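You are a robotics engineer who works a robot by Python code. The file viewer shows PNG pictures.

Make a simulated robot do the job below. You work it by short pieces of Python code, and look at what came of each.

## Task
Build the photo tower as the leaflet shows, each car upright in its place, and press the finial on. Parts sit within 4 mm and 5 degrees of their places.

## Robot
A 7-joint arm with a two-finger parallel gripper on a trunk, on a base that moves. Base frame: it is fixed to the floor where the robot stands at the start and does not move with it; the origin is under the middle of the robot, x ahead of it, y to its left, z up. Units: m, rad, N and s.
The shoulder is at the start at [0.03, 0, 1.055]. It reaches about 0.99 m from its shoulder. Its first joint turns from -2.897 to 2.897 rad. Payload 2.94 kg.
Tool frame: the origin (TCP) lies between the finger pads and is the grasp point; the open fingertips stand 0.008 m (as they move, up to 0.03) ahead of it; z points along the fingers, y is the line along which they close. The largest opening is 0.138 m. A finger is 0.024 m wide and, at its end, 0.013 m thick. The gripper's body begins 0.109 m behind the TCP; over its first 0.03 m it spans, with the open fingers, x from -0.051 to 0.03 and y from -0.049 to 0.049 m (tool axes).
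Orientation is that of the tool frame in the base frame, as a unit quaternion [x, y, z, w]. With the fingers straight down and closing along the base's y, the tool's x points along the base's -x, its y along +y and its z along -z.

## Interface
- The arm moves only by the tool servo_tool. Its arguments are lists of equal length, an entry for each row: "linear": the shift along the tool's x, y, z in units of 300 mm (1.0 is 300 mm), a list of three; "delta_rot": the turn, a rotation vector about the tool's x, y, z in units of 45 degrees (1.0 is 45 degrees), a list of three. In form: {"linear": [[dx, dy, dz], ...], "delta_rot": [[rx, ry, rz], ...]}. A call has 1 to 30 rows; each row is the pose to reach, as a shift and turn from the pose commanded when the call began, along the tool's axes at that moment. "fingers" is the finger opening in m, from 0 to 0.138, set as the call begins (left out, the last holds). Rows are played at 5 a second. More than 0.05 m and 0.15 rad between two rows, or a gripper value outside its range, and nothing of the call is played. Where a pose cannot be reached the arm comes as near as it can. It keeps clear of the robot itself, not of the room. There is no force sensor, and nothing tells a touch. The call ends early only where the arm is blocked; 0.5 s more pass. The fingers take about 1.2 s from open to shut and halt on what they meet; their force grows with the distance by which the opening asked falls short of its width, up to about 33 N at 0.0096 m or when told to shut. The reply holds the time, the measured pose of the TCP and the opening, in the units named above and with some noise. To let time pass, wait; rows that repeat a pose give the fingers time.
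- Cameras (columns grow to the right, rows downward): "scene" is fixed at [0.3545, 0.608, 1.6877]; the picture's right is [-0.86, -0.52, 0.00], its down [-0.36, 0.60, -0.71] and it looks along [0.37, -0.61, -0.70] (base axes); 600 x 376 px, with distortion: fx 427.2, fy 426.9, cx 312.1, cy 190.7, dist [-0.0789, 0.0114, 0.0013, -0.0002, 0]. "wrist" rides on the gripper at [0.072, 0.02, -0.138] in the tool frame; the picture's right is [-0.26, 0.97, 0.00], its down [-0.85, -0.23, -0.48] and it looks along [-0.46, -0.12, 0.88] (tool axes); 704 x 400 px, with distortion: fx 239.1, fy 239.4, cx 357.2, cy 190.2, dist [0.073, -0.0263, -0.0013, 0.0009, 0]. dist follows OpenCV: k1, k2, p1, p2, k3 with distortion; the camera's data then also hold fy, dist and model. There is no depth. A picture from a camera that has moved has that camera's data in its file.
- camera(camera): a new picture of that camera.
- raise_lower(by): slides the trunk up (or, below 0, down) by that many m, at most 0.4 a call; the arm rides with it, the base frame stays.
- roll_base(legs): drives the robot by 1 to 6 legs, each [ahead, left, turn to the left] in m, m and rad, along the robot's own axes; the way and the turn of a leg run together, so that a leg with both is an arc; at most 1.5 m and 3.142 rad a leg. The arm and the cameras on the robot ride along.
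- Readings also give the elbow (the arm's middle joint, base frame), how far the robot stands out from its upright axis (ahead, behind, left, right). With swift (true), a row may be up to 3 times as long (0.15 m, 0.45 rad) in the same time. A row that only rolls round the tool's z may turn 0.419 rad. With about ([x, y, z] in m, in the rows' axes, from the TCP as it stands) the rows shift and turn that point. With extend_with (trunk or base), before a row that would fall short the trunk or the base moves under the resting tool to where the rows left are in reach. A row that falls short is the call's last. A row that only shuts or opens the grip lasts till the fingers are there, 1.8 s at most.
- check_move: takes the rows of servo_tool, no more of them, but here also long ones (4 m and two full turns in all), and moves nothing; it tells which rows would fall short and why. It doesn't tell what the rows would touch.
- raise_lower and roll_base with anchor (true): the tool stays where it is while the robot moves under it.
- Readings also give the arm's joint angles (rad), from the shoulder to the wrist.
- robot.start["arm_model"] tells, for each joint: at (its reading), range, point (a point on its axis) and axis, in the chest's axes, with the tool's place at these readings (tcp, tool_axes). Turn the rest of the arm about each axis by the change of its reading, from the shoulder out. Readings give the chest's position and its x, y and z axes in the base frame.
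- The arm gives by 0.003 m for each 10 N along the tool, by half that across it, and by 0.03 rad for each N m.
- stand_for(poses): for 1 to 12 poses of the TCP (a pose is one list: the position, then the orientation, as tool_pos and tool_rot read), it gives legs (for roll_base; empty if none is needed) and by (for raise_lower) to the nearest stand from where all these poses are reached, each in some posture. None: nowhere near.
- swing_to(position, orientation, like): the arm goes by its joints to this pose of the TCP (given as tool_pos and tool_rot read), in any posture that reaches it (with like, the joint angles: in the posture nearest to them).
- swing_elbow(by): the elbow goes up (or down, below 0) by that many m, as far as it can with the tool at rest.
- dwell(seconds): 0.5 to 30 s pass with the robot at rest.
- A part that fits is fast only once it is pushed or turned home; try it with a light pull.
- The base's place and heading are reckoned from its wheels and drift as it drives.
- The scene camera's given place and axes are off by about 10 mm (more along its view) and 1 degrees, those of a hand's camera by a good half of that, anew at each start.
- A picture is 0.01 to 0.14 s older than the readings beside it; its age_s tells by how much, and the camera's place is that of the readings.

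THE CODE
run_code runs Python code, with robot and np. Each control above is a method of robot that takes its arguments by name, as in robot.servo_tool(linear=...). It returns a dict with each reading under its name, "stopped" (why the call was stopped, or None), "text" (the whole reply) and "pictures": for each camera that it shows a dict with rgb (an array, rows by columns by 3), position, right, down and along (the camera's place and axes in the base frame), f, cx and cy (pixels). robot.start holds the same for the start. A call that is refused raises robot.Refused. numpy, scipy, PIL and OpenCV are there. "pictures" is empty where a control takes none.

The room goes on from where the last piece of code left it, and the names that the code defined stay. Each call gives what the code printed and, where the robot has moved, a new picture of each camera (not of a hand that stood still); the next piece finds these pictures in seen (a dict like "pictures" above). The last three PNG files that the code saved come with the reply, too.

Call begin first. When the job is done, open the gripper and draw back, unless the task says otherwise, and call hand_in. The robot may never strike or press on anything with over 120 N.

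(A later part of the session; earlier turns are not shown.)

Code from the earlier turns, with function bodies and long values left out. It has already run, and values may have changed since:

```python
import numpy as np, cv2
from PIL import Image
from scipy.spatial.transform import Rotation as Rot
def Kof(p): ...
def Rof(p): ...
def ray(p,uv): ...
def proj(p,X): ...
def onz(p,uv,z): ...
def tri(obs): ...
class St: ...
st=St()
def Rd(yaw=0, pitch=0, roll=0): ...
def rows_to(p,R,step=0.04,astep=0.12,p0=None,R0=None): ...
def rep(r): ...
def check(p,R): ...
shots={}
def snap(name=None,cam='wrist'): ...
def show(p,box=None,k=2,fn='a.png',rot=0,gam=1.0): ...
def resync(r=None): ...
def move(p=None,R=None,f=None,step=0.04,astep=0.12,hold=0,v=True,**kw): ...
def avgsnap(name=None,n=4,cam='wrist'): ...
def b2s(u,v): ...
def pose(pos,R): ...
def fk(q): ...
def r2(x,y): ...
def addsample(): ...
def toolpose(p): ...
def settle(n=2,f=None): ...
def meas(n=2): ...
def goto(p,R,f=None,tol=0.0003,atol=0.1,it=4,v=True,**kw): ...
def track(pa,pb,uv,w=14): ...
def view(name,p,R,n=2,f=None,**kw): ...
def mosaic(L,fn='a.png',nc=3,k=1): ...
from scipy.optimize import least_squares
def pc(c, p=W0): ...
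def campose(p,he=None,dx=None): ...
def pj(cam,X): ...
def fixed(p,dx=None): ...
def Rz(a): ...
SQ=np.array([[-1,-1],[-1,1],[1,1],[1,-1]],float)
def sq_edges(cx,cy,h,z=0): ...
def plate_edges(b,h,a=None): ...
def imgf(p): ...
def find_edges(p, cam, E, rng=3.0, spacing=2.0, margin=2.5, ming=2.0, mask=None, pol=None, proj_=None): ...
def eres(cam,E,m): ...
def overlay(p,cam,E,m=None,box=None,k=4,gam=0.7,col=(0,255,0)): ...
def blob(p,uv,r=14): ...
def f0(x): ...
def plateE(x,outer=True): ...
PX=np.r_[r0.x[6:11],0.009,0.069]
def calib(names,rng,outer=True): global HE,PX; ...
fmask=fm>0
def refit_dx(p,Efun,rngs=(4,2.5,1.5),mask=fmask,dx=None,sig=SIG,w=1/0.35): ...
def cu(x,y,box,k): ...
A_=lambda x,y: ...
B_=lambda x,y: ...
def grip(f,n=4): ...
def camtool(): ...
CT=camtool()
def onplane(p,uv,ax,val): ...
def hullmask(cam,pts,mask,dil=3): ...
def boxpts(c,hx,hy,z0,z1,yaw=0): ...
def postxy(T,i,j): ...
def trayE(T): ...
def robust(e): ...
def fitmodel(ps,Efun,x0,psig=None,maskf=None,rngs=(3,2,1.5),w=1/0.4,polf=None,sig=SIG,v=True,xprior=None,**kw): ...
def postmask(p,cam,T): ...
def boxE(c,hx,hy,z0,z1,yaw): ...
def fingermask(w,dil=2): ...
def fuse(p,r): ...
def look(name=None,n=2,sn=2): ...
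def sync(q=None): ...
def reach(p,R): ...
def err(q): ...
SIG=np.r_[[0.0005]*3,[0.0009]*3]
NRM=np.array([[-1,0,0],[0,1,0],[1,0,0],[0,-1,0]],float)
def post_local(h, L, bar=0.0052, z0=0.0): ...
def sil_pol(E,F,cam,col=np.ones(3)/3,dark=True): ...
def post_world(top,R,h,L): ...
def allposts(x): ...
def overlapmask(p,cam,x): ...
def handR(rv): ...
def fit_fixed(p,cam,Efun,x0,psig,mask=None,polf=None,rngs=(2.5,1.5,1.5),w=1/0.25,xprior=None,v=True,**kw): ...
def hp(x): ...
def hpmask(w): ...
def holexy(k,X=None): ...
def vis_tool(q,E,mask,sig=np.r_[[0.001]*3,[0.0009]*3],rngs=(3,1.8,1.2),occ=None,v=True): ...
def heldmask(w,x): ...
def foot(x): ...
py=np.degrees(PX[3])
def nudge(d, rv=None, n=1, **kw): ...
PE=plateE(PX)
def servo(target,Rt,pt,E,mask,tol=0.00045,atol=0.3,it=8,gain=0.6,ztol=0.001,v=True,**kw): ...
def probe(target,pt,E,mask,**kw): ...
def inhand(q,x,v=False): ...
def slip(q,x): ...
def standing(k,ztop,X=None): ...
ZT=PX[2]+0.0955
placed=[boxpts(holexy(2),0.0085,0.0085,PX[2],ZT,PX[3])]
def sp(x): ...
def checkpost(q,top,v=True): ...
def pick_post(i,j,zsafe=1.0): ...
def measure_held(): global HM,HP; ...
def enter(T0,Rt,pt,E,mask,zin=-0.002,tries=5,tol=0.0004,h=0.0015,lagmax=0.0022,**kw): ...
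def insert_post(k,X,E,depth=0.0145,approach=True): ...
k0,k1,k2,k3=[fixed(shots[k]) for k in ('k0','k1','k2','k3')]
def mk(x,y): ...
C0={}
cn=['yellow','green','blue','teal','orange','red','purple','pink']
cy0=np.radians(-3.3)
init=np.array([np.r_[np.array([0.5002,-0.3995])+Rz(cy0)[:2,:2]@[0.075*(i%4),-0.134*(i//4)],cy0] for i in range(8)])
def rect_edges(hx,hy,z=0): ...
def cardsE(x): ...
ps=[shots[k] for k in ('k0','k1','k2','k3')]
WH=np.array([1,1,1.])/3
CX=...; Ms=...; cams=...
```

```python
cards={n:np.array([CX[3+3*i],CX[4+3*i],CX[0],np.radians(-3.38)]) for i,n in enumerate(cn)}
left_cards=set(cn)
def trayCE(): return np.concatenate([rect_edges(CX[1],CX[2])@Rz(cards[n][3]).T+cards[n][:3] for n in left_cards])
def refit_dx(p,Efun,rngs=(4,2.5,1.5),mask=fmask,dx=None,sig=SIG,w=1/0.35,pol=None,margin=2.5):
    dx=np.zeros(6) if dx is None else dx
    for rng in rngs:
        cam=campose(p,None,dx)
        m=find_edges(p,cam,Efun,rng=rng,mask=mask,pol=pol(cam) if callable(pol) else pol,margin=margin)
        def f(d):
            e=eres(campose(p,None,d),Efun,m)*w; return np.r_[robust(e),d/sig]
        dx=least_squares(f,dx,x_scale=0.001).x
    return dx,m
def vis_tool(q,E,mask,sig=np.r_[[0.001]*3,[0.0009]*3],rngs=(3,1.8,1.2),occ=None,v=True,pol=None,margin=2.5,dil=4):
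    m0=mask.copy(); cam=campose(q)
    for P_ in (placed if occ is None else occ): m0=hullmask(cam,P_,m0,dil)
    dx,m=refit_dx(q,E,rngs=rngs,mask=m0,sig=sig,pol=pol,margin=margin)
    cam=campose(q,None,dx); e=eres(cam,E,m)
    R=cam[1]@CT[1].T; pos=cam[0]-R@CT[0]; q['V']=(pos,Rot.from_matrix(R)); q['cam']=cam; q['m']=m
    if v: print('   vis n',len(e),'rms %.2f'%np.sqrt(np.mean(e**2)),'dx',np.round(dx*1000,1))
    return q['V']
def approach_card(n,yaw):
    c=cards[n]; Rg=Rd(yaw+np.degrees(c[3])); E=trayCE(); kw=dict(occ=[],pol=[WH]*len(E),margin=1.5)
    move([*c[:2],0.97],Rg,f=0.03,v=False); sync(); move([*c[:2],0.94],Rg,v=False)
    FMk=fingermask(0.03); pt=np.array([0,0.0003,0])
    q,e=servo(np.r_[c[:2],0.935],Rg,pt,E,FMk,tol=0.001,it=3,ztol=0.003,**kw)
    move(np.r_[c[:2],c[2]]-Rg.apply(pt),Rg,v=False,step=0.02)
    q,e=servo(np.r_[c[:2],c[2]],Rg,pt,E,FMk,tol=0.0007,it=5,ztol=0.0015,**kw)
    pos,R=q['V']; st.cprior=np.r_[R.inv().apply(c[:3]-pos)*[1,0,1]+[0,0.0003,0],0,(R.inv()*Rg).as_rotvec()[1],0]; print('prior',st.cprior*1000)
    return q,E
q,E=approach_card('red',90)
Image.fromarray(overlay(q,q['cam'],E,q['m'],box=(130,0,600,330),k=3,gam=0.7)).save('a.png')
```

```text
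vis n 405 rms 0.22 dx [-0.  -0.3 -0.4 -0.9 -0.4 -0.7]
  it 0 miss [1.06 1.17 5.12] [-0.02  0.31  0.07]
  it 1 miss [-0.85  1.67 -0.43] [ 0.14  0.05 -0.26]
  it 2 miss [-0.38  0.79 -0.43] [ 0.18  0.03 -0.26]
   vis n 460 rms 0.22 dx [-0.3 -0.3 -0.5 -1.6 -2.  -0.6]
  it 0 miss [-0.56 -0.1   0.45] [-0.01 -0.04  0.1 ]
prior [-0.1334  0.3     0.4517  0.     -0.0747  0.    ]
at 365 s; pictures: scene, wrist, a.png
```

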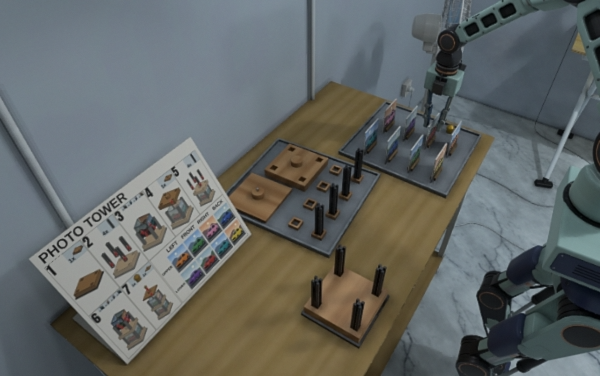

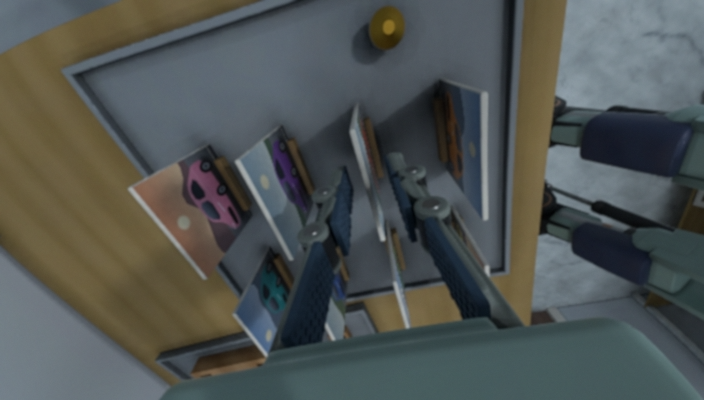

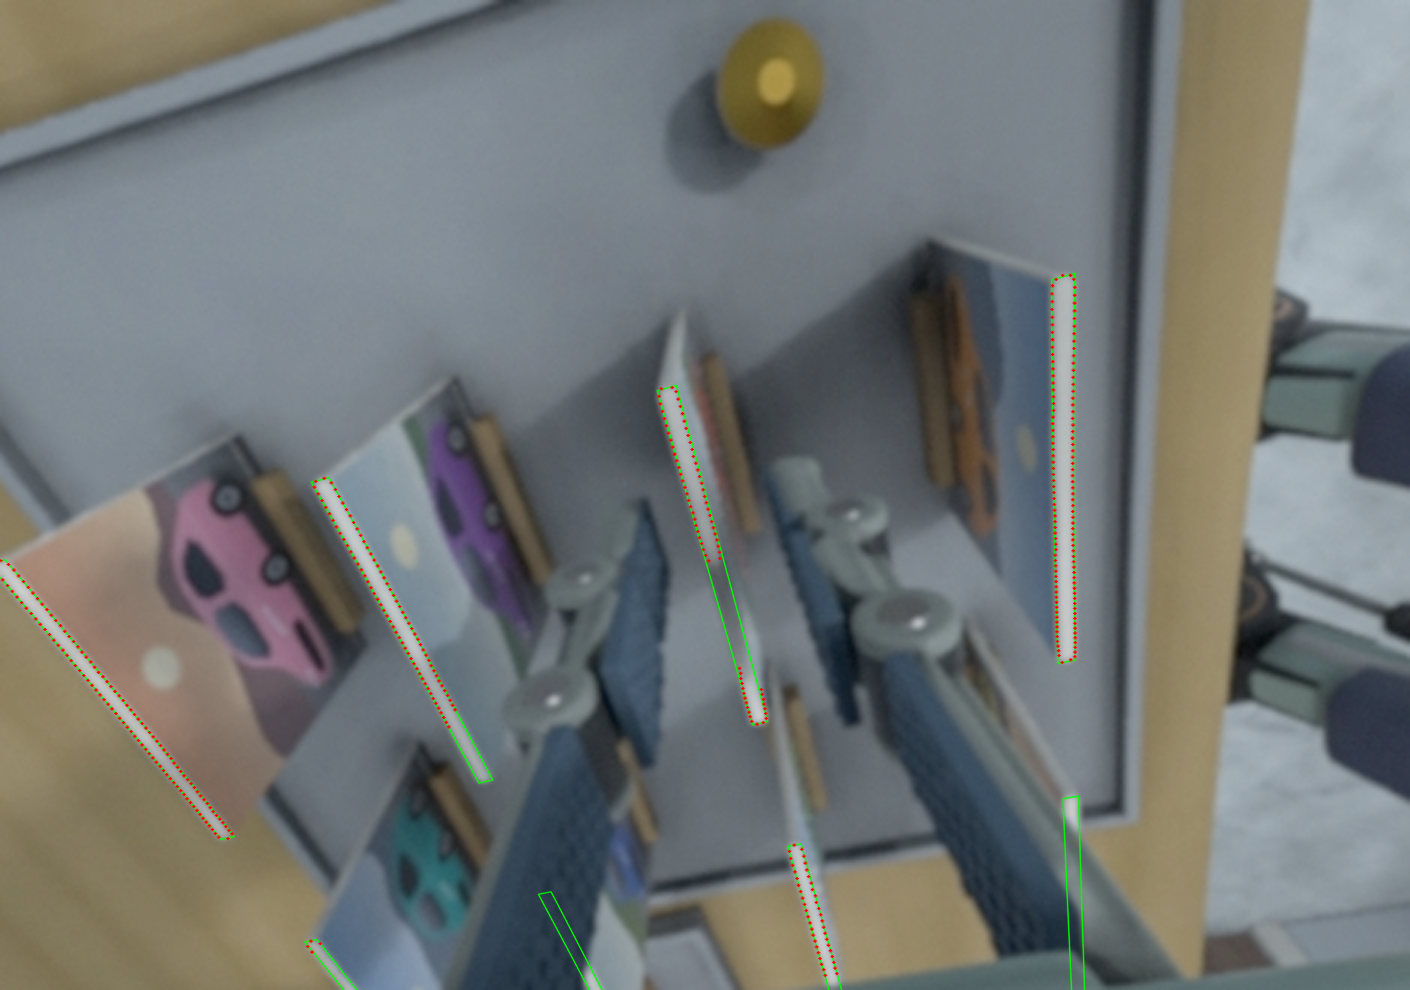

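```python
qq=dict(q); qq['position']=q['cam'][0]; qq['right'],qq['down'],qq['along']=q['cam'][1].T
for n,uv,sg_ in [('orange',(930,240),1),('purple',(456,380),-1),('pink',(240,438),-1)]:
    c=cards[n]; nn=Rz(c[3])@[1,0,0]; o,d=ray(qq,cu(*uv,(130,0),3)); P_=o+d*((c[:3]+sg_*0.002*nn-o)@nn)/(d@nn); print(n,Rz(c[3]).T@(P_-c[:3]))
shots['kg_red']=q
print(grip(0.0,6))
nudge([0,0,0.018],step=0.005); look('kl0'); nudge([0,0,0.135],step=0.03); left_cards.discard('red')
move([0.53,-0.15,1.045],v=False); q=look('kl1',3); print(q['w'])
mosaic([(255*(shots[n]['rgbf'][80:270,320:420]/255)**0.7).astype(np.uint8) for n in ('kl0','kl1')],nc=2,k=7)
```

```text
orange [ 0.002  -0.0457 -0.0726]
purple [-0.002  -0.0414 -0.0936]
pink [-0.002  -0.0416 -0.0913]
0.0044
0.0044
at 374 s; pictures: scene, wrist, a.png
```

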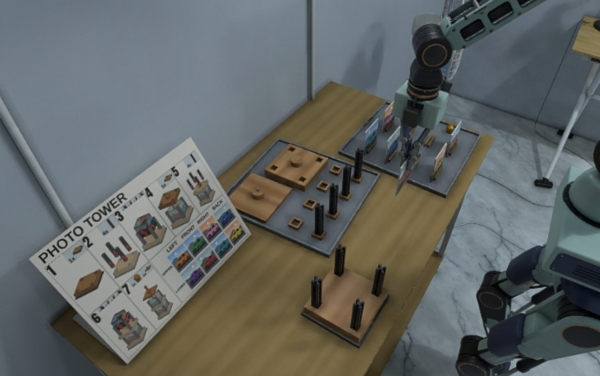

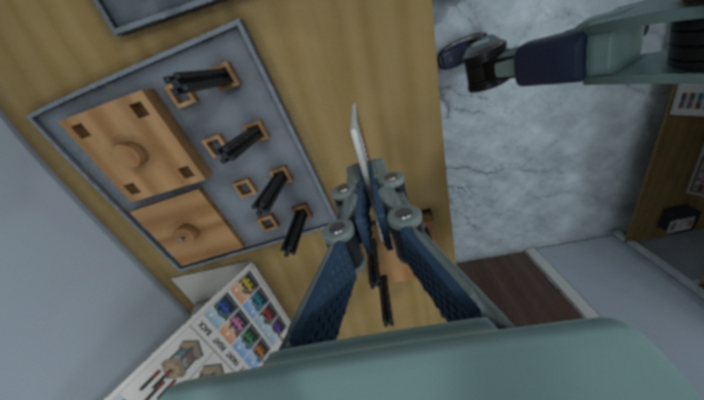

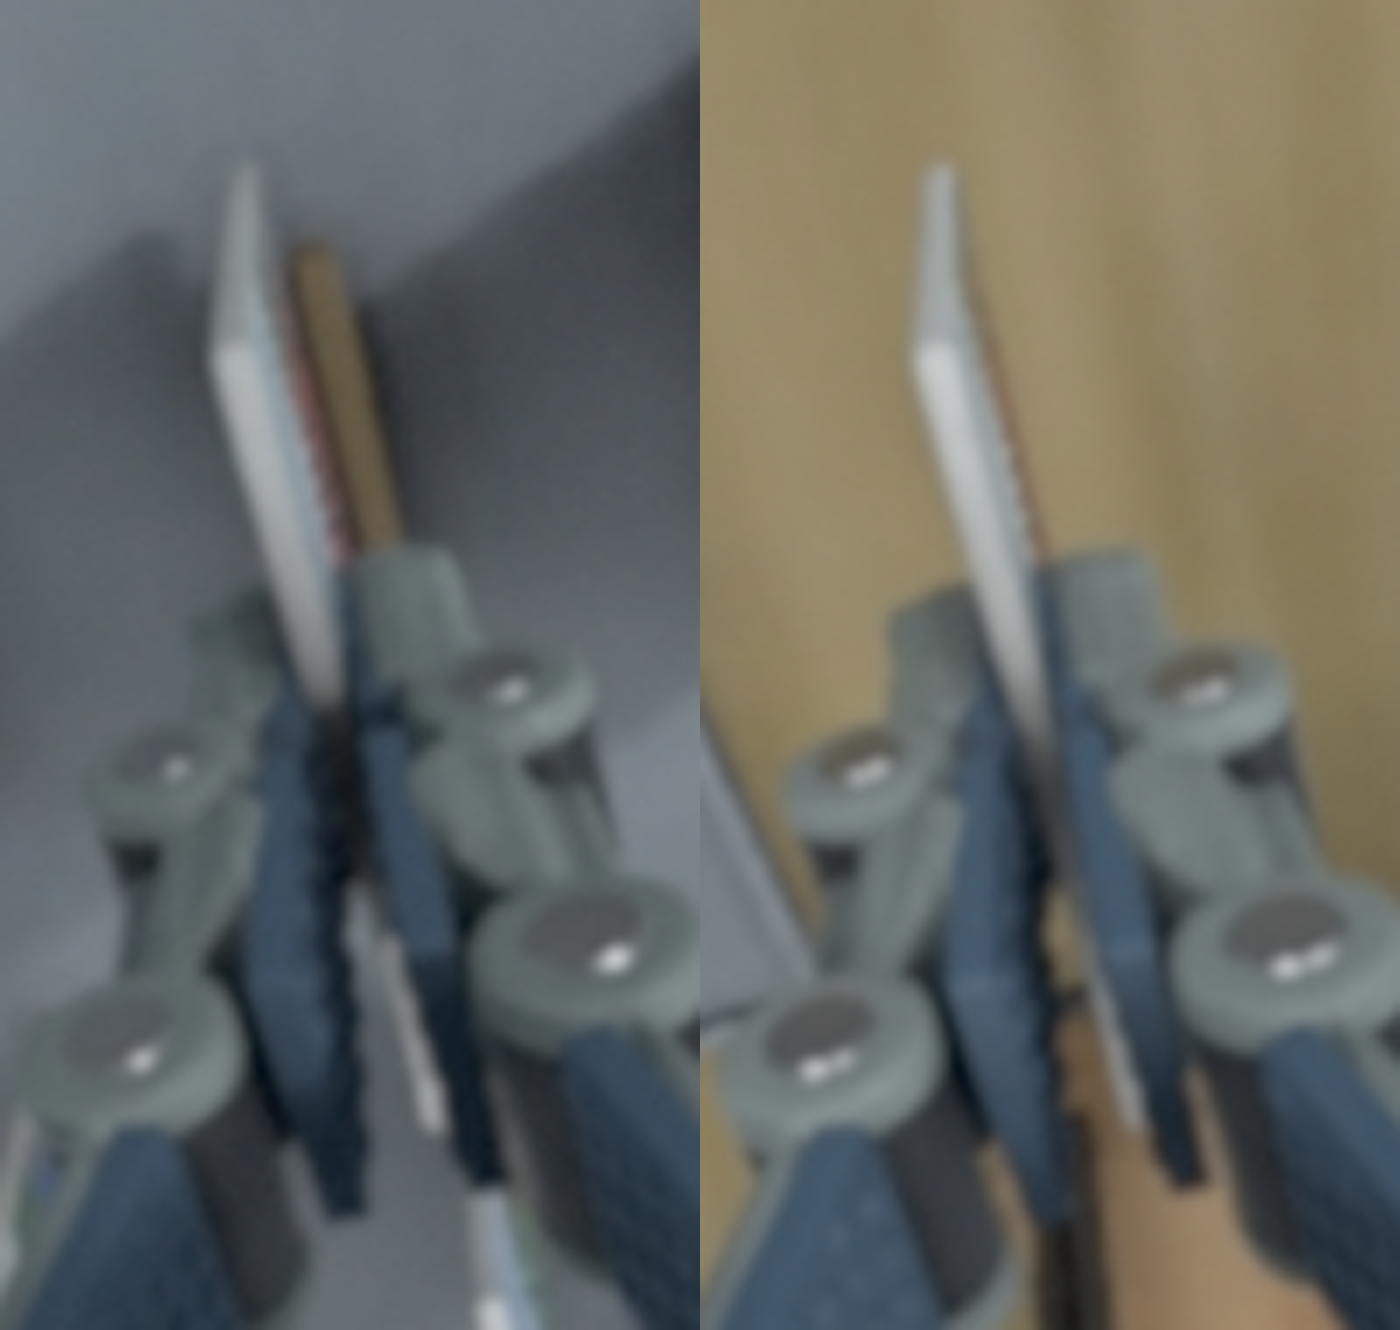

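```python
CW,CTh=0.0445,0.00195
def hc(x):
    W,h,Hh=CW,CTh,x[6]
    E=np.array([[(0.016,-h,0),(W,-h,0)],[(-W,-h,0),(-0.025,-h,0)],[(W,-h,0),(W,-h,Hh)],[(W,h,Hh),(W,h,0.02)],[(W,-h,Hh),(W,h,Hh)],[(W,-h,0),(W,h,0)],[(-W,h,0),(-W,-h,0)]],float)
    return E@Rot.from_rotvec(x[3:6]).as_matrix().T+x[:3]
BL=np.array([0,0,1.])
def fit_card(q,prior,H=0.088,sH=0.0001,v=True):
    x,m=fit_fixed(q,CT,hc,np.r_[prior,H],[0.0006,0.001,0.0004,0.01,0.003,0.01,sH],polf=lambda x,c:[-BL,-BL,-BL,-BL,-BL,-WH,-WH],margin=0.9,spacing=0.7,rngs=(2,1.5,1.2),v=v,ming=1.5)
    return x,m
HC,m=fit_card(shots['kl1'],st.cprior,sH=0.01); print(np.bincount(m['i']))
a=overlay(shots['kl1'],CT,hc(HC),m,box=(335,90,405,260),k=8,gam=0.8)
def towerposts(X,ztop,offs=None,L=0.085):
    Es=[];Fs=[]
    for k in range(4):
        o=np.zeros(2) if offs is None else offs[k]
        E,F=post_world(np.r_[holexy(k,X)+o,ztop],Rz(X[3]),0.00835,L); Es.append(E[:12]);Fs.append(F[:12])
    return np.concatenate(Es),np.concatenate(Fs)
q=shots['tw0']; PO=PE[16:]; vis_tool(q,PO,fmask)
x,m=fit_fixed(q,q['cam'],lambda x:towerposts(PX,x[8],x[:8].reshape(4,2))[0],np.r_[np.zeros(8),ZT],[0.002]*9,polf=lambda x,c:sil_pol(*towerposts(PX,x[8],x[:8].reshape(4,2)),c),margin=1.6,spacing=1)
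b=overlay(q,q['cam'],towerposts(PX,x[8],x[:8].reshape(4,2))[0],m,k=6,gam=0.7)
mosaic([a,b],nc=2)
```

```text
numpy/_core/fromnumeric.py:3860: RuntimeWarning: Mean of empty slice.
  return _methods._mean(a, axis=axis, dtype=dtype,
numpy/_core/_methods.py:144: RuntimeWarning: invalid value encountered in scalar divide
  ret = ret.dtype.type(ret / rcount)
x [-0.13  0.3   0.45  0.   -0.07  0.   88.  ] sd [ 0.6  1.   0.4 10.   3.  10.  10. ] n 0 rms nan
[]
   vis n 136 rms 0.23 dx [ 0.6  0.5 -0.6  0.1  0.6  0. ]
x [  2.19  -1.57   2.74   2.27   4.98   0.97   5.5   -2.26 921.8 ] sd [0.08 0.17 0.11 0.12 0.31 0.09 0.35 0.2  0.5 ] n 200 rms 0.28
at 374 s; pictures: none, as the robot has not moved
```

```python
def pol_out(E,outs,cols,cam):
    P=[]
    for (A,B),o,col in zip(E,outs,cols):
        m=(A+B)/2; U=pj(cam,np.array([m,m+1e-3*(B-A),m+1e-4*np.array(o)])); d=U[1]-U[0]; N=np.array([-d[1],d[0]])
        P.append(np.array(col)*np.sign(N@(U[2]-U[0])))
    return P
COUT=[(0,-1,0),(0,-1,0),(0,-1,0),(0,1,0),(1,0,0),(1,0,0),(-1,0,0)]
def fit_card(q,prior,H=0.088,sH=0.0001,v=True):
    x,m=fit_fixed(q,CT,hc,np.r_[prior,H],[0.0006,0.001,0.0004,0.01,0.003,0.01,sH],polf=lambda x,c:pol_out(hc(x),COUT,[-BL,-BL,-BL,-BL,-BL,-WH,-BL],c),margin=0.9,spacing=0.7,rngs=(2,1.5,1.2),v=v,ming=1.5)
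    return x,m
HC,m=fit_card(shots['kl1'],st.cprior,sH=0.01); print(np.bincount(m['i']))
a=overlay(shots['kl1'],CT,hc(HC),m,box=(335,90,405,260),k=7,gam=0.8)
q=shots['tw0']
x,m=fit_fixed(q,q['cam'],lambda x:towerposts(PX,x[8],x[:8].reshape(4,2))[0],np.r_[np.zeros(8),ZT],[0.002]*8+[1e-5],polf=lambda x,c:sil_pol(*towerposts(PX,x[8],x[:8].reshape(4,2)),c),margin=1.6,spacing=1)
b=overlay(q,q['cam'],towerposts(PX,x[8],x[:8].reshape(4,2))[0],m,k=6,gam=0.7)
mosaic([a,b],nc=2,fn='c.png')
```

```text
x [-0.46  0.08  0.51  1.73 -3.34  9.4  93.68] sd [0.11 0.03 0.26 1.03 2.48 0.65 1.88] n 164 rms 0.17
[60 28 36 24  4  7  5]
x [  1.39   0.33   1.69   1.13   1.54   0.08   5.86  -2.45 928.47] sd [0.07 0.09 0.08 0.07 0.21 0.07 0.28 0.16 0.01] n 204 rms 0.40
at 374 s; pictures: none, as the robot has not moved
```

View /workdir/runs/start0/c.png

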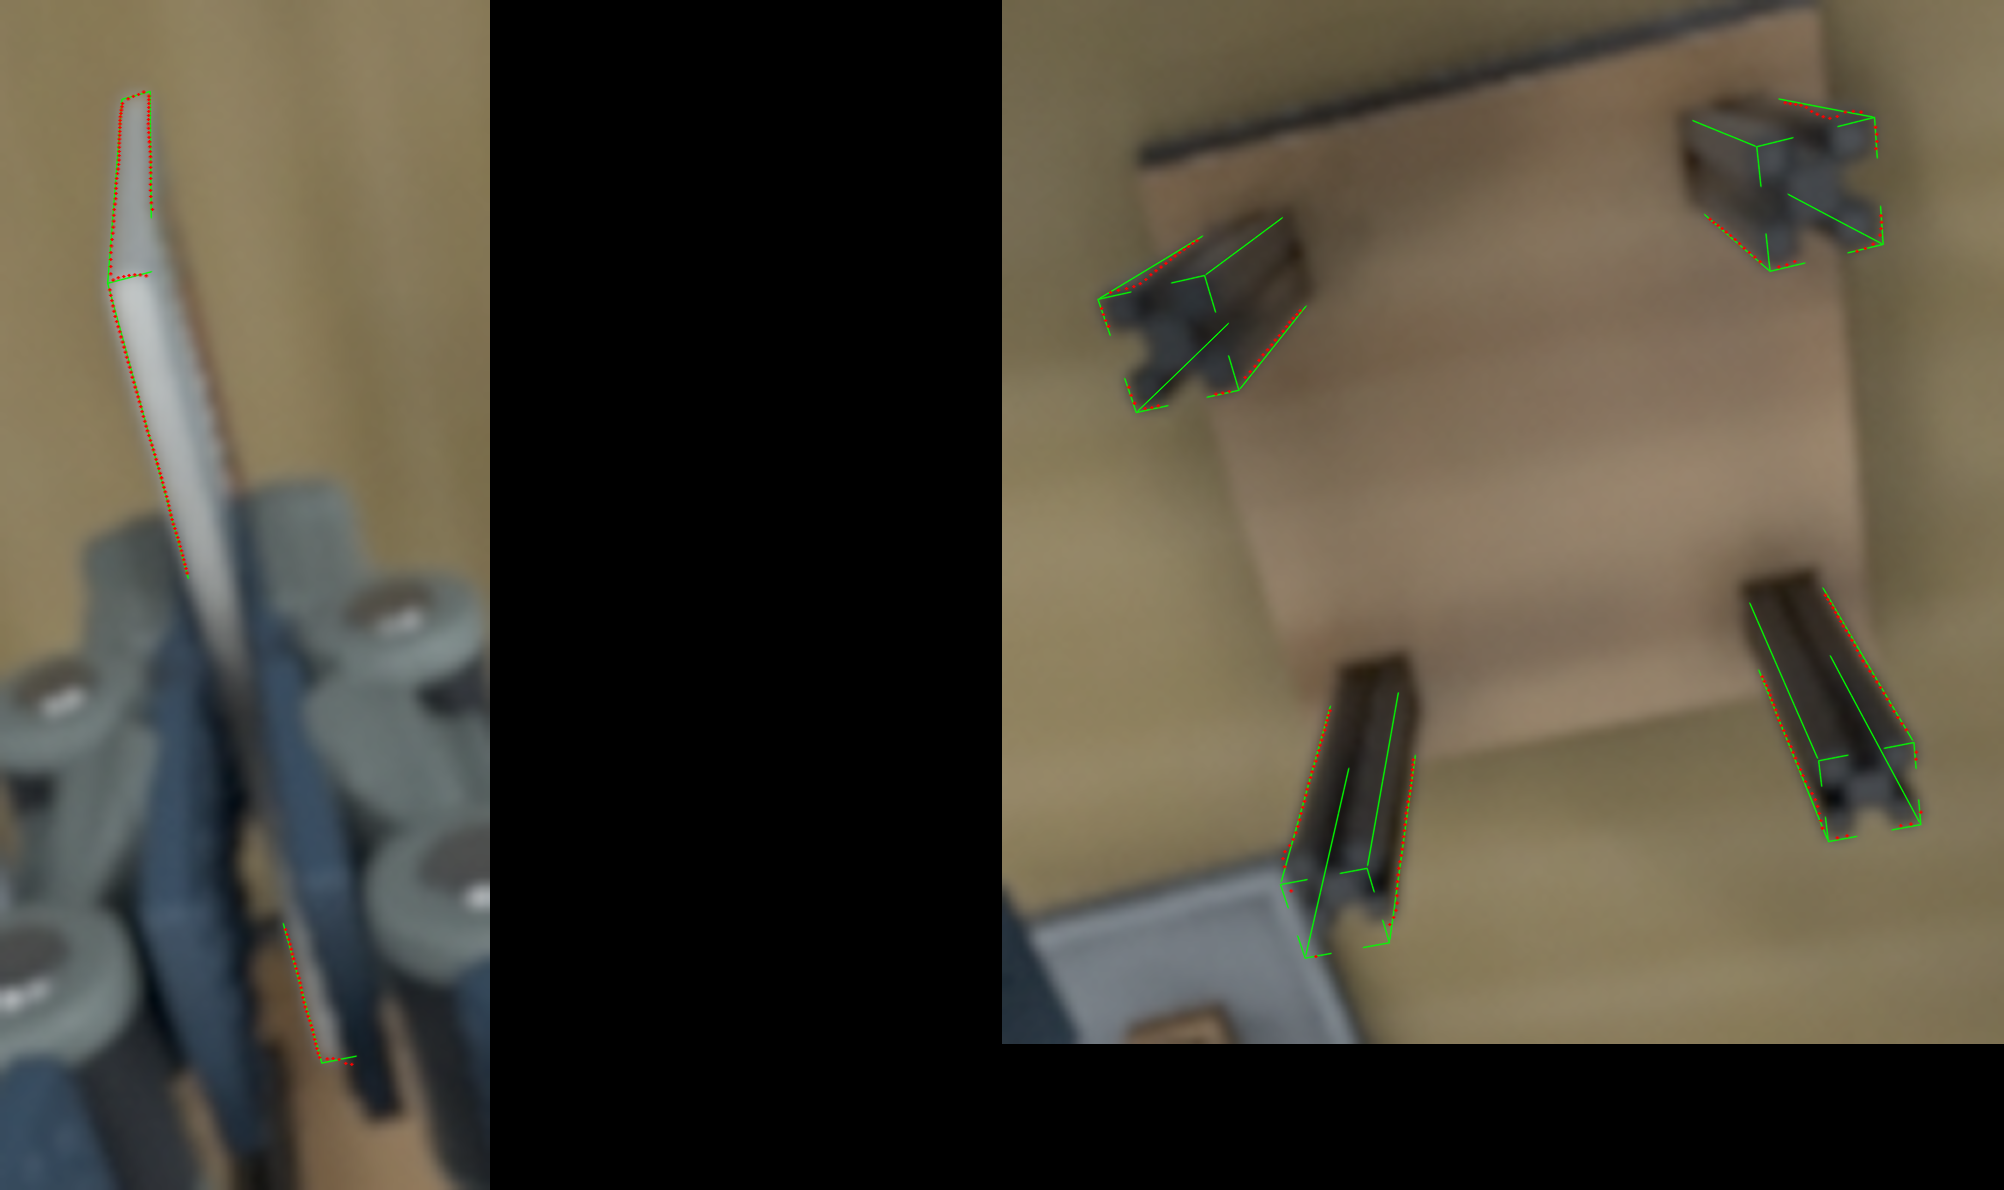

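```python
q=shots['tw0']; a=overlay(q,q['cam'],PE,q['m'],k=5,gam=0.7)
def slotc(side,X=None):
    X=PX if X is None else X
    d=dict(front=(-1,0),back=(1,0),left=(0,1),right=(0,-1))[side]; return X[:2]+Rz(X[3])[:2,:2]@(np.array(d)*X[4])
def cardmask(x):
    P_=np.array([(sx*CW,sy*0.0025,z) for sx in (-1,1) for sy in (-1,1) for z in (0,0.089)])@Rot.from_rotvec(x[3:6]).as_matrix().T+x[:3]
    return hullmask(CT,P_,fingermask(0.0044),3)
CM=cardmask(HC)
sync(); move([*slotc('front'),1.04],Rd(90+py),v=False); q=look('kf0',3); vis_tool(q,PO,CM)
b=overlay(q,q['cam'],np.r_[PE,towerposts(PX,ZT)[0]],q['m'],k=5,gam=0.7)
mosaic([a,b],nc=2,fn='a.png')
```

```text
vis n 122 rms 0.17 dx [ 0.5  0.6 -0.6  0.  -0.1  0.8]
at 377 s; pictures: scene, wrist, a.png
```

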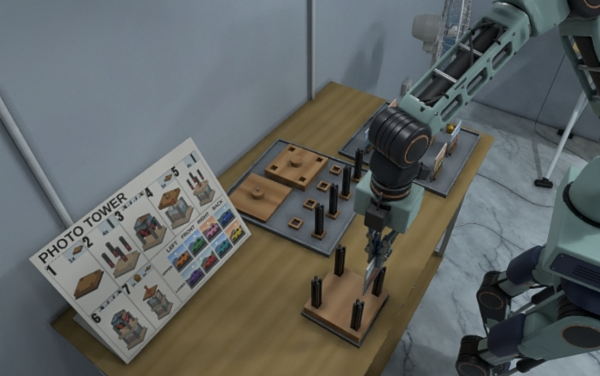

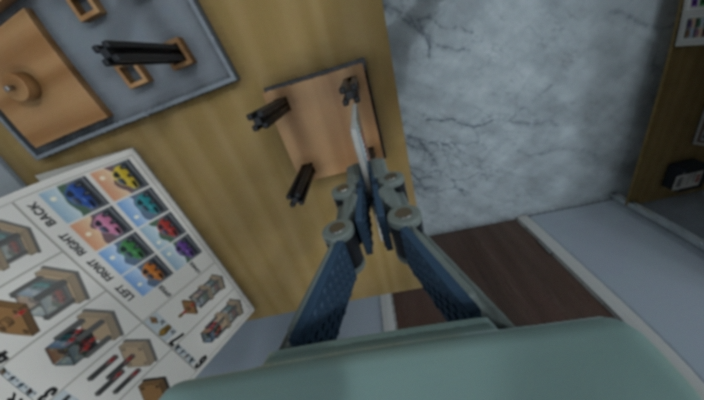

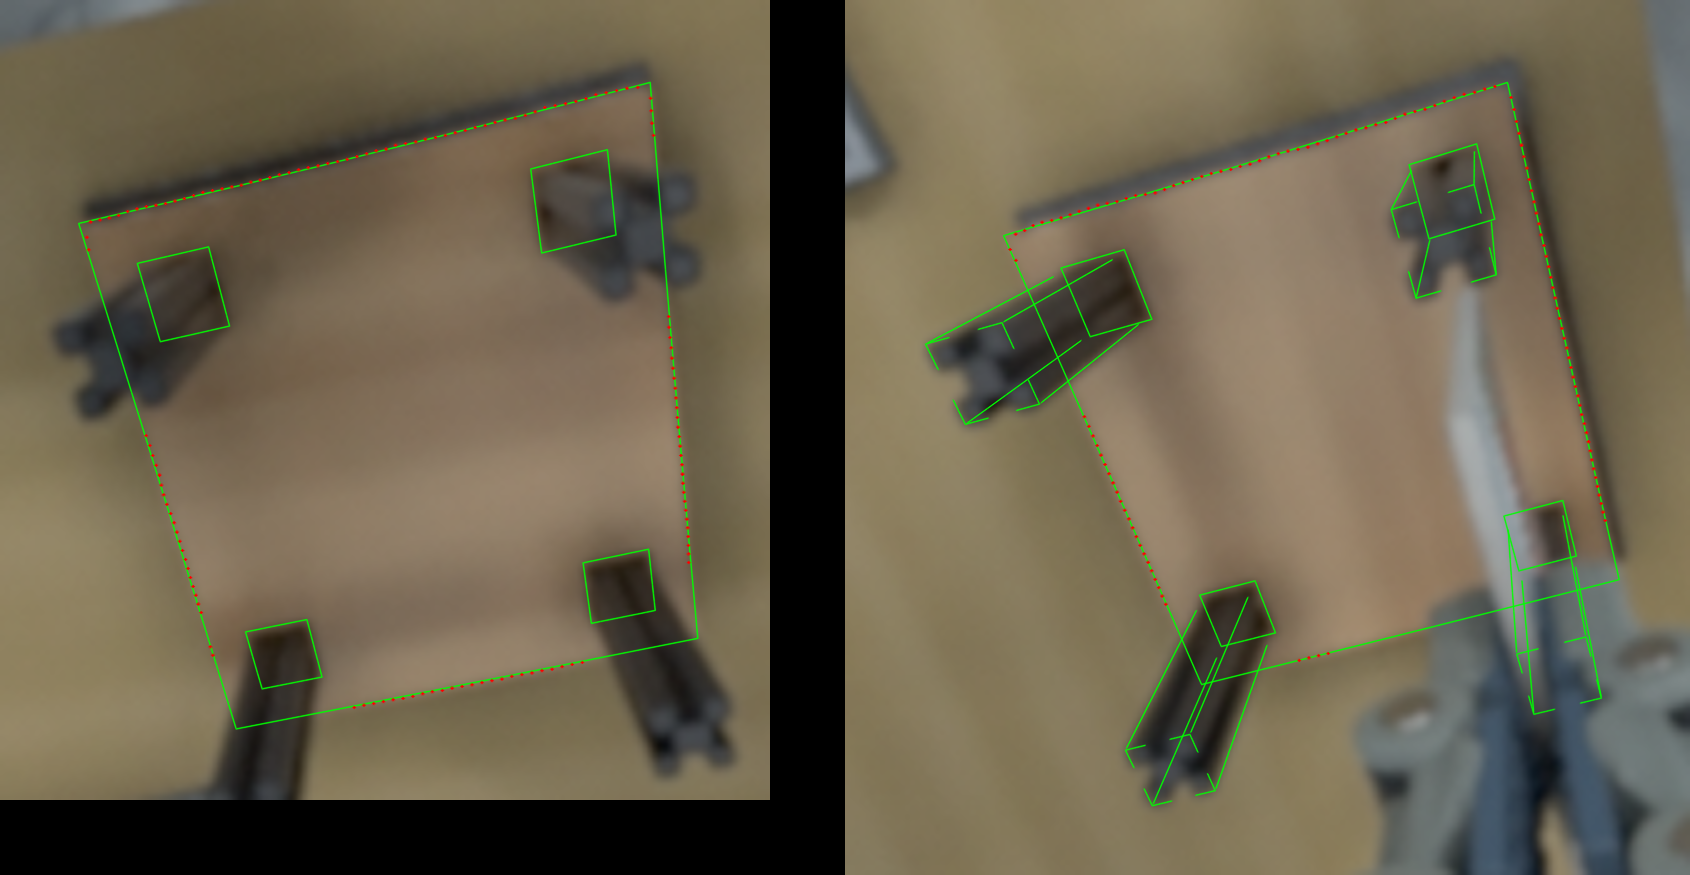

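```python
ims=[]
for kn,lst in (('k0',['green','blue','red','purple']),('k1',['teal','pink']),('k2',['teal']),('k3',['pink']),('kg_red',['pink','purple'])):
    p=shots[kn]; Eall=cardsE(CX); 
    dx_,m=refit_dx(p,Eall,rngs=(2.5,1.5),mask=fingermask(p['w']),pol=[WH]*32,margin=1.5,sig=SIG*2); cam=campose(p,None,dx_)
    for n in lst:
        c=cards[n]; sg_=np.sign((Rz(c[3]).T@(cam[0]-c[:3]))[0])
        Ef=lambda x:np.array([[(sg_*0.002,s_*0.031,-x[0]),(sg_*0.002,s_*0.044,-x[0])] for s_ in (-1,1)])@Rz(c[3]).T+c[:3]
        x,m=fit_fixed(p,cam,Ef,[0.089],[0.02],polf=lambda x,cm:pol_out(Ef(x),[(0,0,-1)]*2,[WH]*2,cm),margin=1.5,spacing=1,v=False,rngs=(2.5,2)); print(kn,n,round(x[0]*1000,1),len(m['i']))
        if kn in('k1','kg_red') and n=='pink': ims.append(overlay(p,cam,Ef(x),m,k=8,gam=0.6))
mosaic(ims,nc=2,fn='d.png')
```

```text
k0 green 96.1 17
k0 blue 95.8 11
k0 red 87.9 7
k0 purple 95.0 10
k1 teal 96.9 13
k1 pink 86.4 8
k2 teal 86.8 7
k3 pink 85.2 11
kg_red pink 93.0 17
kg_red purple 88.2 14
at 377 s; pictures: d.png
```

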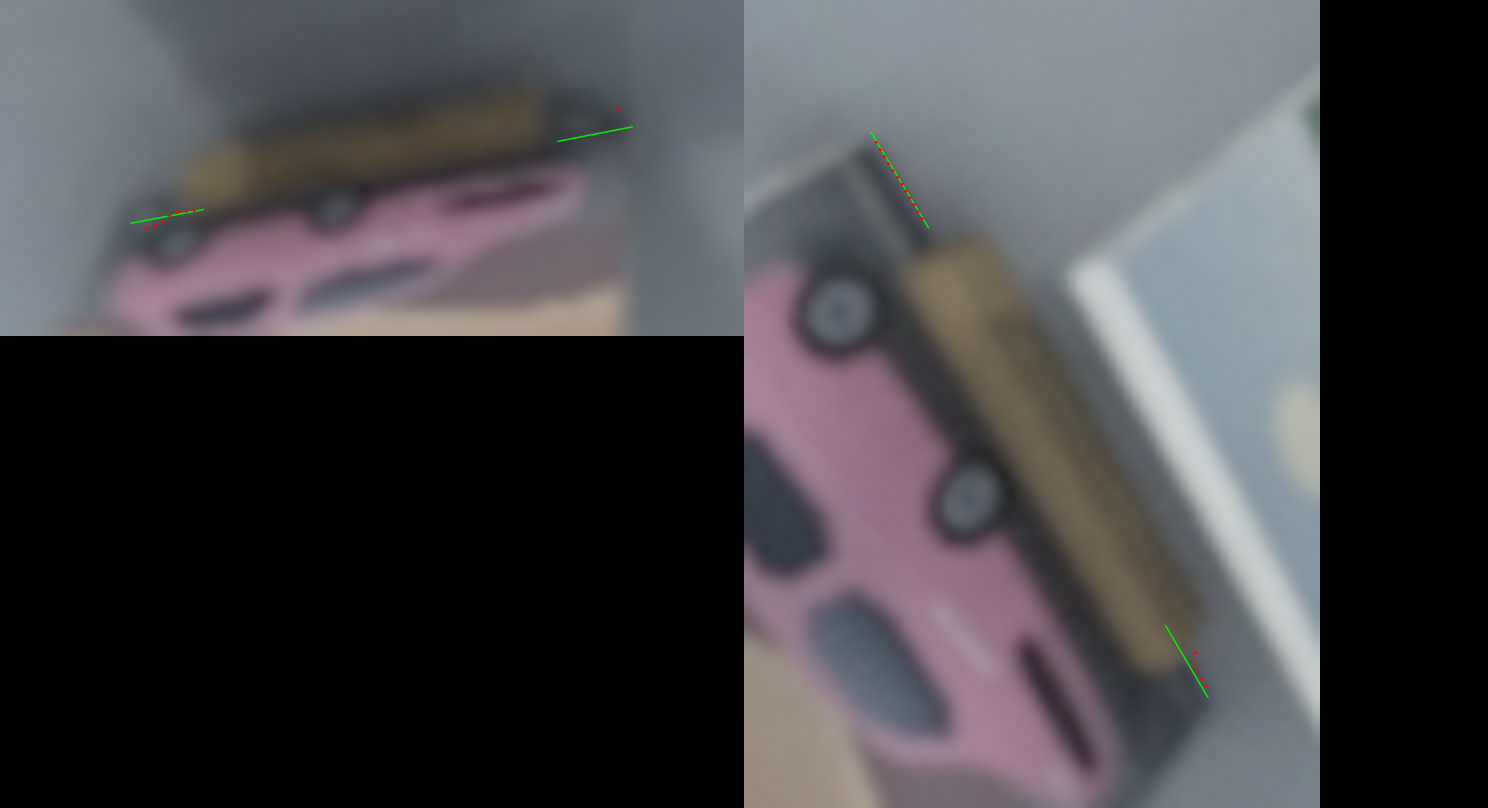

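```python
boxes={}  # name: (centre, R, half)
def addbox(n,c,yaw,half): boxes[n]=(np.array(c,float),Rz(yaw),np.array(half,float))
for k in range(4): addbox('L%d'%k,[*holexy(k),(PX[2]+ZT)/2],PX[3],[0.0085,0.0085,(ZT-PX[2])/2])
def visible(o,X,own=(),pad=0.003):
    ok=np.ones(len(X),bool)
    for n,(c,R,h) in boxes.items():
        if n in own: continue
        a=(o-c)@R; d=(X-o)@R; d=np.where(np.abs(d)<1e-9,1e-9,d); t1=(-h-pad-a)/d; t2=(h+pad-a)/d
        tn=np.minimum(t1,t2).max(1); tf=np.maximum(t1,t2).min(1); ok&=~((tn<tf)&(tn<1)&(tf>0))
    return ok
def G(E,pol=None,own=(),w=1/0.35,margin=2.0,spacing=2.0): return dict(E=np.array(E),pol=pol,own=own,w=w,margin=margin,spacing=spacing)
def g_plate(X,own=()):
    E=plateE(X)[16:]; 
    def pol(cam):
        P=[]; o=Rz(X[3]).T@(cam[0]-X[:3])
        for k in range(4):
            d=o@NRM[k]-X[6]; P.append(None if (d<-0.003 or d>0.05) else np.zeros(3))
        return P
    return G(E,pol,own)
def g_post(X,k,ztop,name,L=0.06):
    E,F=post_world(np.r_[holexy(k,X),ztop],Rz(X[3]),0.00835,L); E=E[:12].copy();F=F[:12]
    c=np.r_[holexy(k,X),0]; E[:4,:,:2]=c[:2]+(E[:4,:,:2]-c[:2])*(8.2/8.35)
    return G(E,lambda cam:sil_pol(E,F,cam),(name,),w=1/0.45,margin=1.6,spacing=1.5)
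def match(q,cam,g,rng,mask):
    m=find_edges(q,cam,g['E'],rng=rng,mask=mask,pol=g['pol'](cam) if callable(g['pol']) else g['pol'],margin=g['margin'],spacing=g['spacing'])
    if len(m['i']):
        A=g['E'][m['i'],0];B=g['E'][m['i'],1]; ok=visible(cam[0],A+m['t'][:,None]*(B-A),g['own']); m={k:v[ok] for k,v in m.items()}
    return m
_vis_old=vis_tool
def vis_tool(q,E,mask,sig=np.r_[[0.001]*3,[0.0009]*3],rngs=(3,1.8,1.2),v=True,**kw):
    if not isinstance(E,list): return _vis_old(q,E,mask,sig=sig,rngs=rngs,v=v,**kw)
    dx=np.zeros(6)
    for rng in rngs:
        cam=campose(q,None,dx); Ms=[match(q,cam,g,rng,mask) for g in E]
        def f(d):
            c=campose(q,None,d); return np.concatenate([robust(eres(c,g['E'],m)*g['w']) for g,m in zip(E,Ms)]+[d/sig])
        dx=least_squares(f,dx,x_scale=0.001).x
    cam=campose(q,None,dx); R=cam[1]@CT[1].T; pos=cam[0]-R@CT[0]; q['V']=(pos,Rot.from_matrix(R)); q['cam']=cam; q['m']=dict(u=np.concatenate([m['u'] for m in Ms]))
    if v: print('   vis',[(len(m['i']),round(float(np.sqrt(np.mean(eres(cam,g['E'],m)**2))),2) if len(m['i']) else 0) for g,m in zip(E,Ms)],'dx',np.round(dx*1000,1))
    return q['V']
def allE(Gs): return np.concatenate([g['E'] for g in Gs])
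GL=[g_plate(PX)]+[g_post(PX,k,ZT,'L%d'%k) for k in range(4)]
vis_tool(shots['tw0'],GL,fmask); vis_tool(shots['kf0'],GL,CM)
CH=0.090
def card_pt(x): return x[:3]+Rot.from_rotvec(x[3:6]).apply([0,0,CH])
HC=np.r_[-0.0003,0.0001,0.0005,0.0017,0,0.007,CH]
def card_R(yaw,x,X=None): return Rd(yaw+np.degrees((PX if X is None else X)[3]))*Rot.from_rotvec(x[3:6]).inv()
Rt=card_R(90,HC); T0=np.r_[slotc('front'),ZT]
q,e=servo(T0+[0,0,0.006],Rt,card_pt(HC),GL,CM,tol=0.0005,it=6,ztol=0.002)
Image.fromarray(overlay(q,q['cam'],allE(GL),q['m'],k=7,gam=0.6)).save('a.png')
sc=avgsnap('s_kf',4,'scene'); show(sc,(330,220,410,330),k=10,fn='b.png',gam=0.6)
```

```text
vis [(89, 0.13), (22, 0.34), (16, 0.64), (33, 0.23), (29, 0.27)] dx [-1.1  0.2  0.7  0.8 -0.7  0.3]
   vis [(76, 0.11), (13, 0.36), (0, 0), (32, 0.52), (32, 0.19)] dx [-0.1 -0.  -0.7  0.4 -1.4  0.9]
   vis [(76, 0.13), (13, 0.39), (0, 0), (32, 0.51), (32, 0.18)] dx [-0.1 -0.  -0.7  0.3 -1.5  1. ]
  it 0 miss [-2.69  0.76 14.99] [ 0.12 -0.17 -0.44]
  it 1 miss [-0.22  0.34  0.19] [ 0.07 -0.17  0.07]
at 379 s; pictures: scene, wrist, a.png, b.png
```

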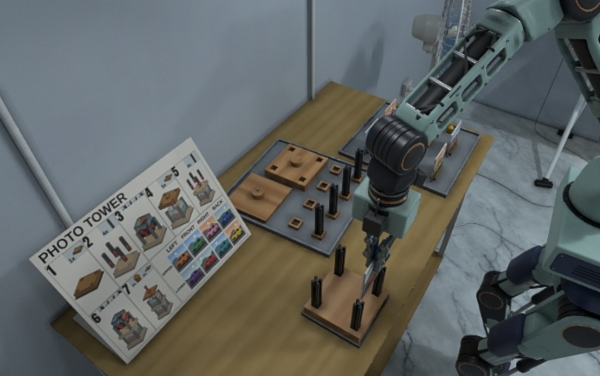

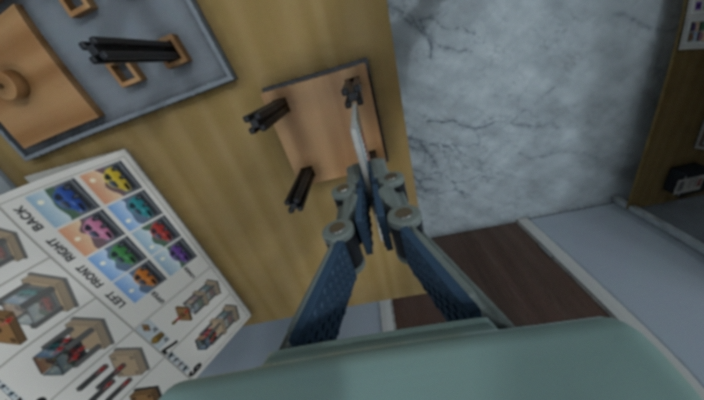

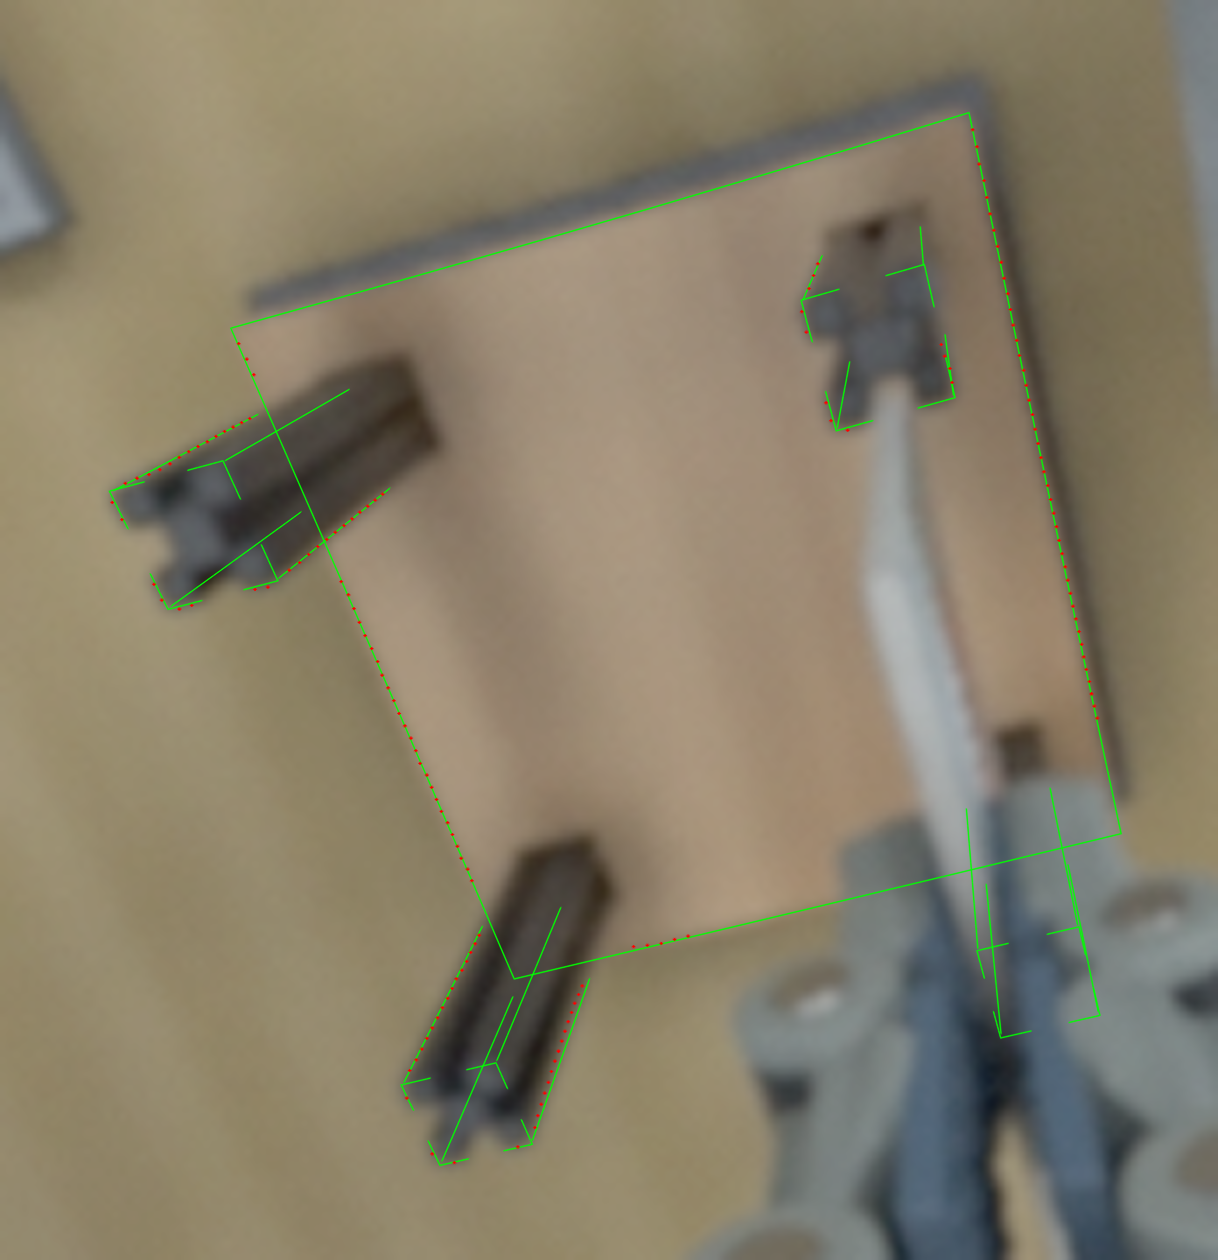

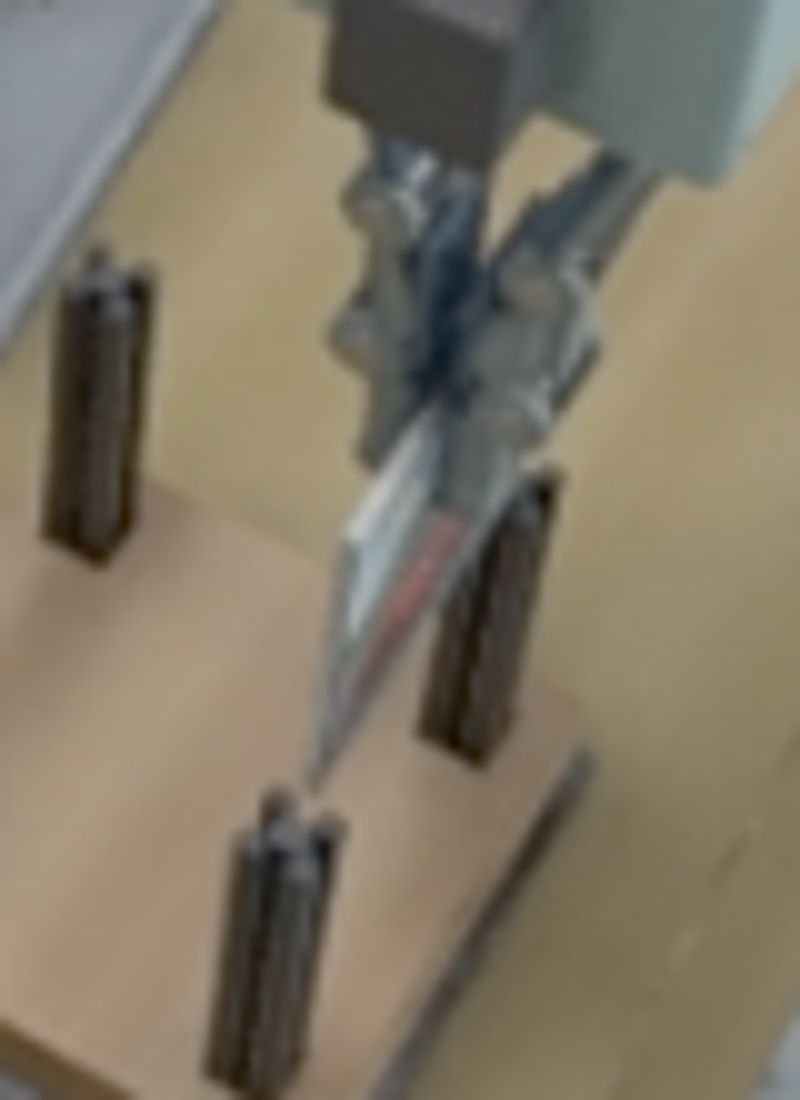

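```python
def cardslip(q,x):
    E=hc(x); o=[]
    for i in (5,6):
        m=find_edges(q,CT,E[i:i+1],rng=3,margin=0.9,spacing=0.7,ming=1.0,pol=pol_out(E[i:i+1],[COUT[i]],[-WH],CT))
        o.append(round(float(np.median(eres(CT,E[i:i+1],m))),2) if len(m['i']) else np.nan)
    return o
print(cardslip(q,HC))
pt=card_pt(HC)
for i in range(7):
    nudge([*(-0.5*e[:2]),-0.002]); q,e=probe(T0,pt,GL,CM); lag=(q['V'][0]-st.p)[2]; print('     ',cardslip(q,HC))
    if lag>0.002: break
show(q,(320,60,400,180),k=8,gam=0.6)
sc=avgsnap('s_kf',4,'scene'); show(sc,(330,220,410,330),k=10,fn='b.png',gam=0.6)
```

```text
[-0.28, -1.34]
  at [0.37 0.68 3.68] lag [ 0.53  0.48 -0.51] [ 0.02  0.03 -0.02] w 0.0044
      [-0.28, -1.42]
  at [ 1.01 -0.53  1.11] lag [ 1.34 -0.29 -1.08] [-0.04  0.02 -0.  ] w 0.0044
      [-0.24, -0.33]
  at [ 1.05 -0.51 -0.93] lag [ 1.91 -0.55 -1.11] [-0.04  0.04 -0.02] w 0.0044
      [-0.12, -1.7]
  at [-0.02 -1.14 -3.77] lag [ 1.29 -1.51 -1.95] [ 0.01 -0.01 -0.02] w 0.0044
      [-0.25, -1.24]
  at [ 0.06 -1.06 -5.72] lag [ 1.43 -1.97 -1.91] [ 0.    0.04 -0.04] w 0.0044
      [-0.1, -1.24]
  at [ 0.02 -0.02 -7.51] lag [ 1.39 -1.51 -1.69] [ 0.03  0.02 -0.01] w 0.0044
      [-0.18, -1.2]
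  at [-0.03 -0.   -9.43] lag [ 1.31 -1.45 -1.62] [-0.   -0.01 -0.03] w 0.0044
      [-0.11, -1.15]
at 386 s; pictures: scene, wrist, a.png, b.png
```

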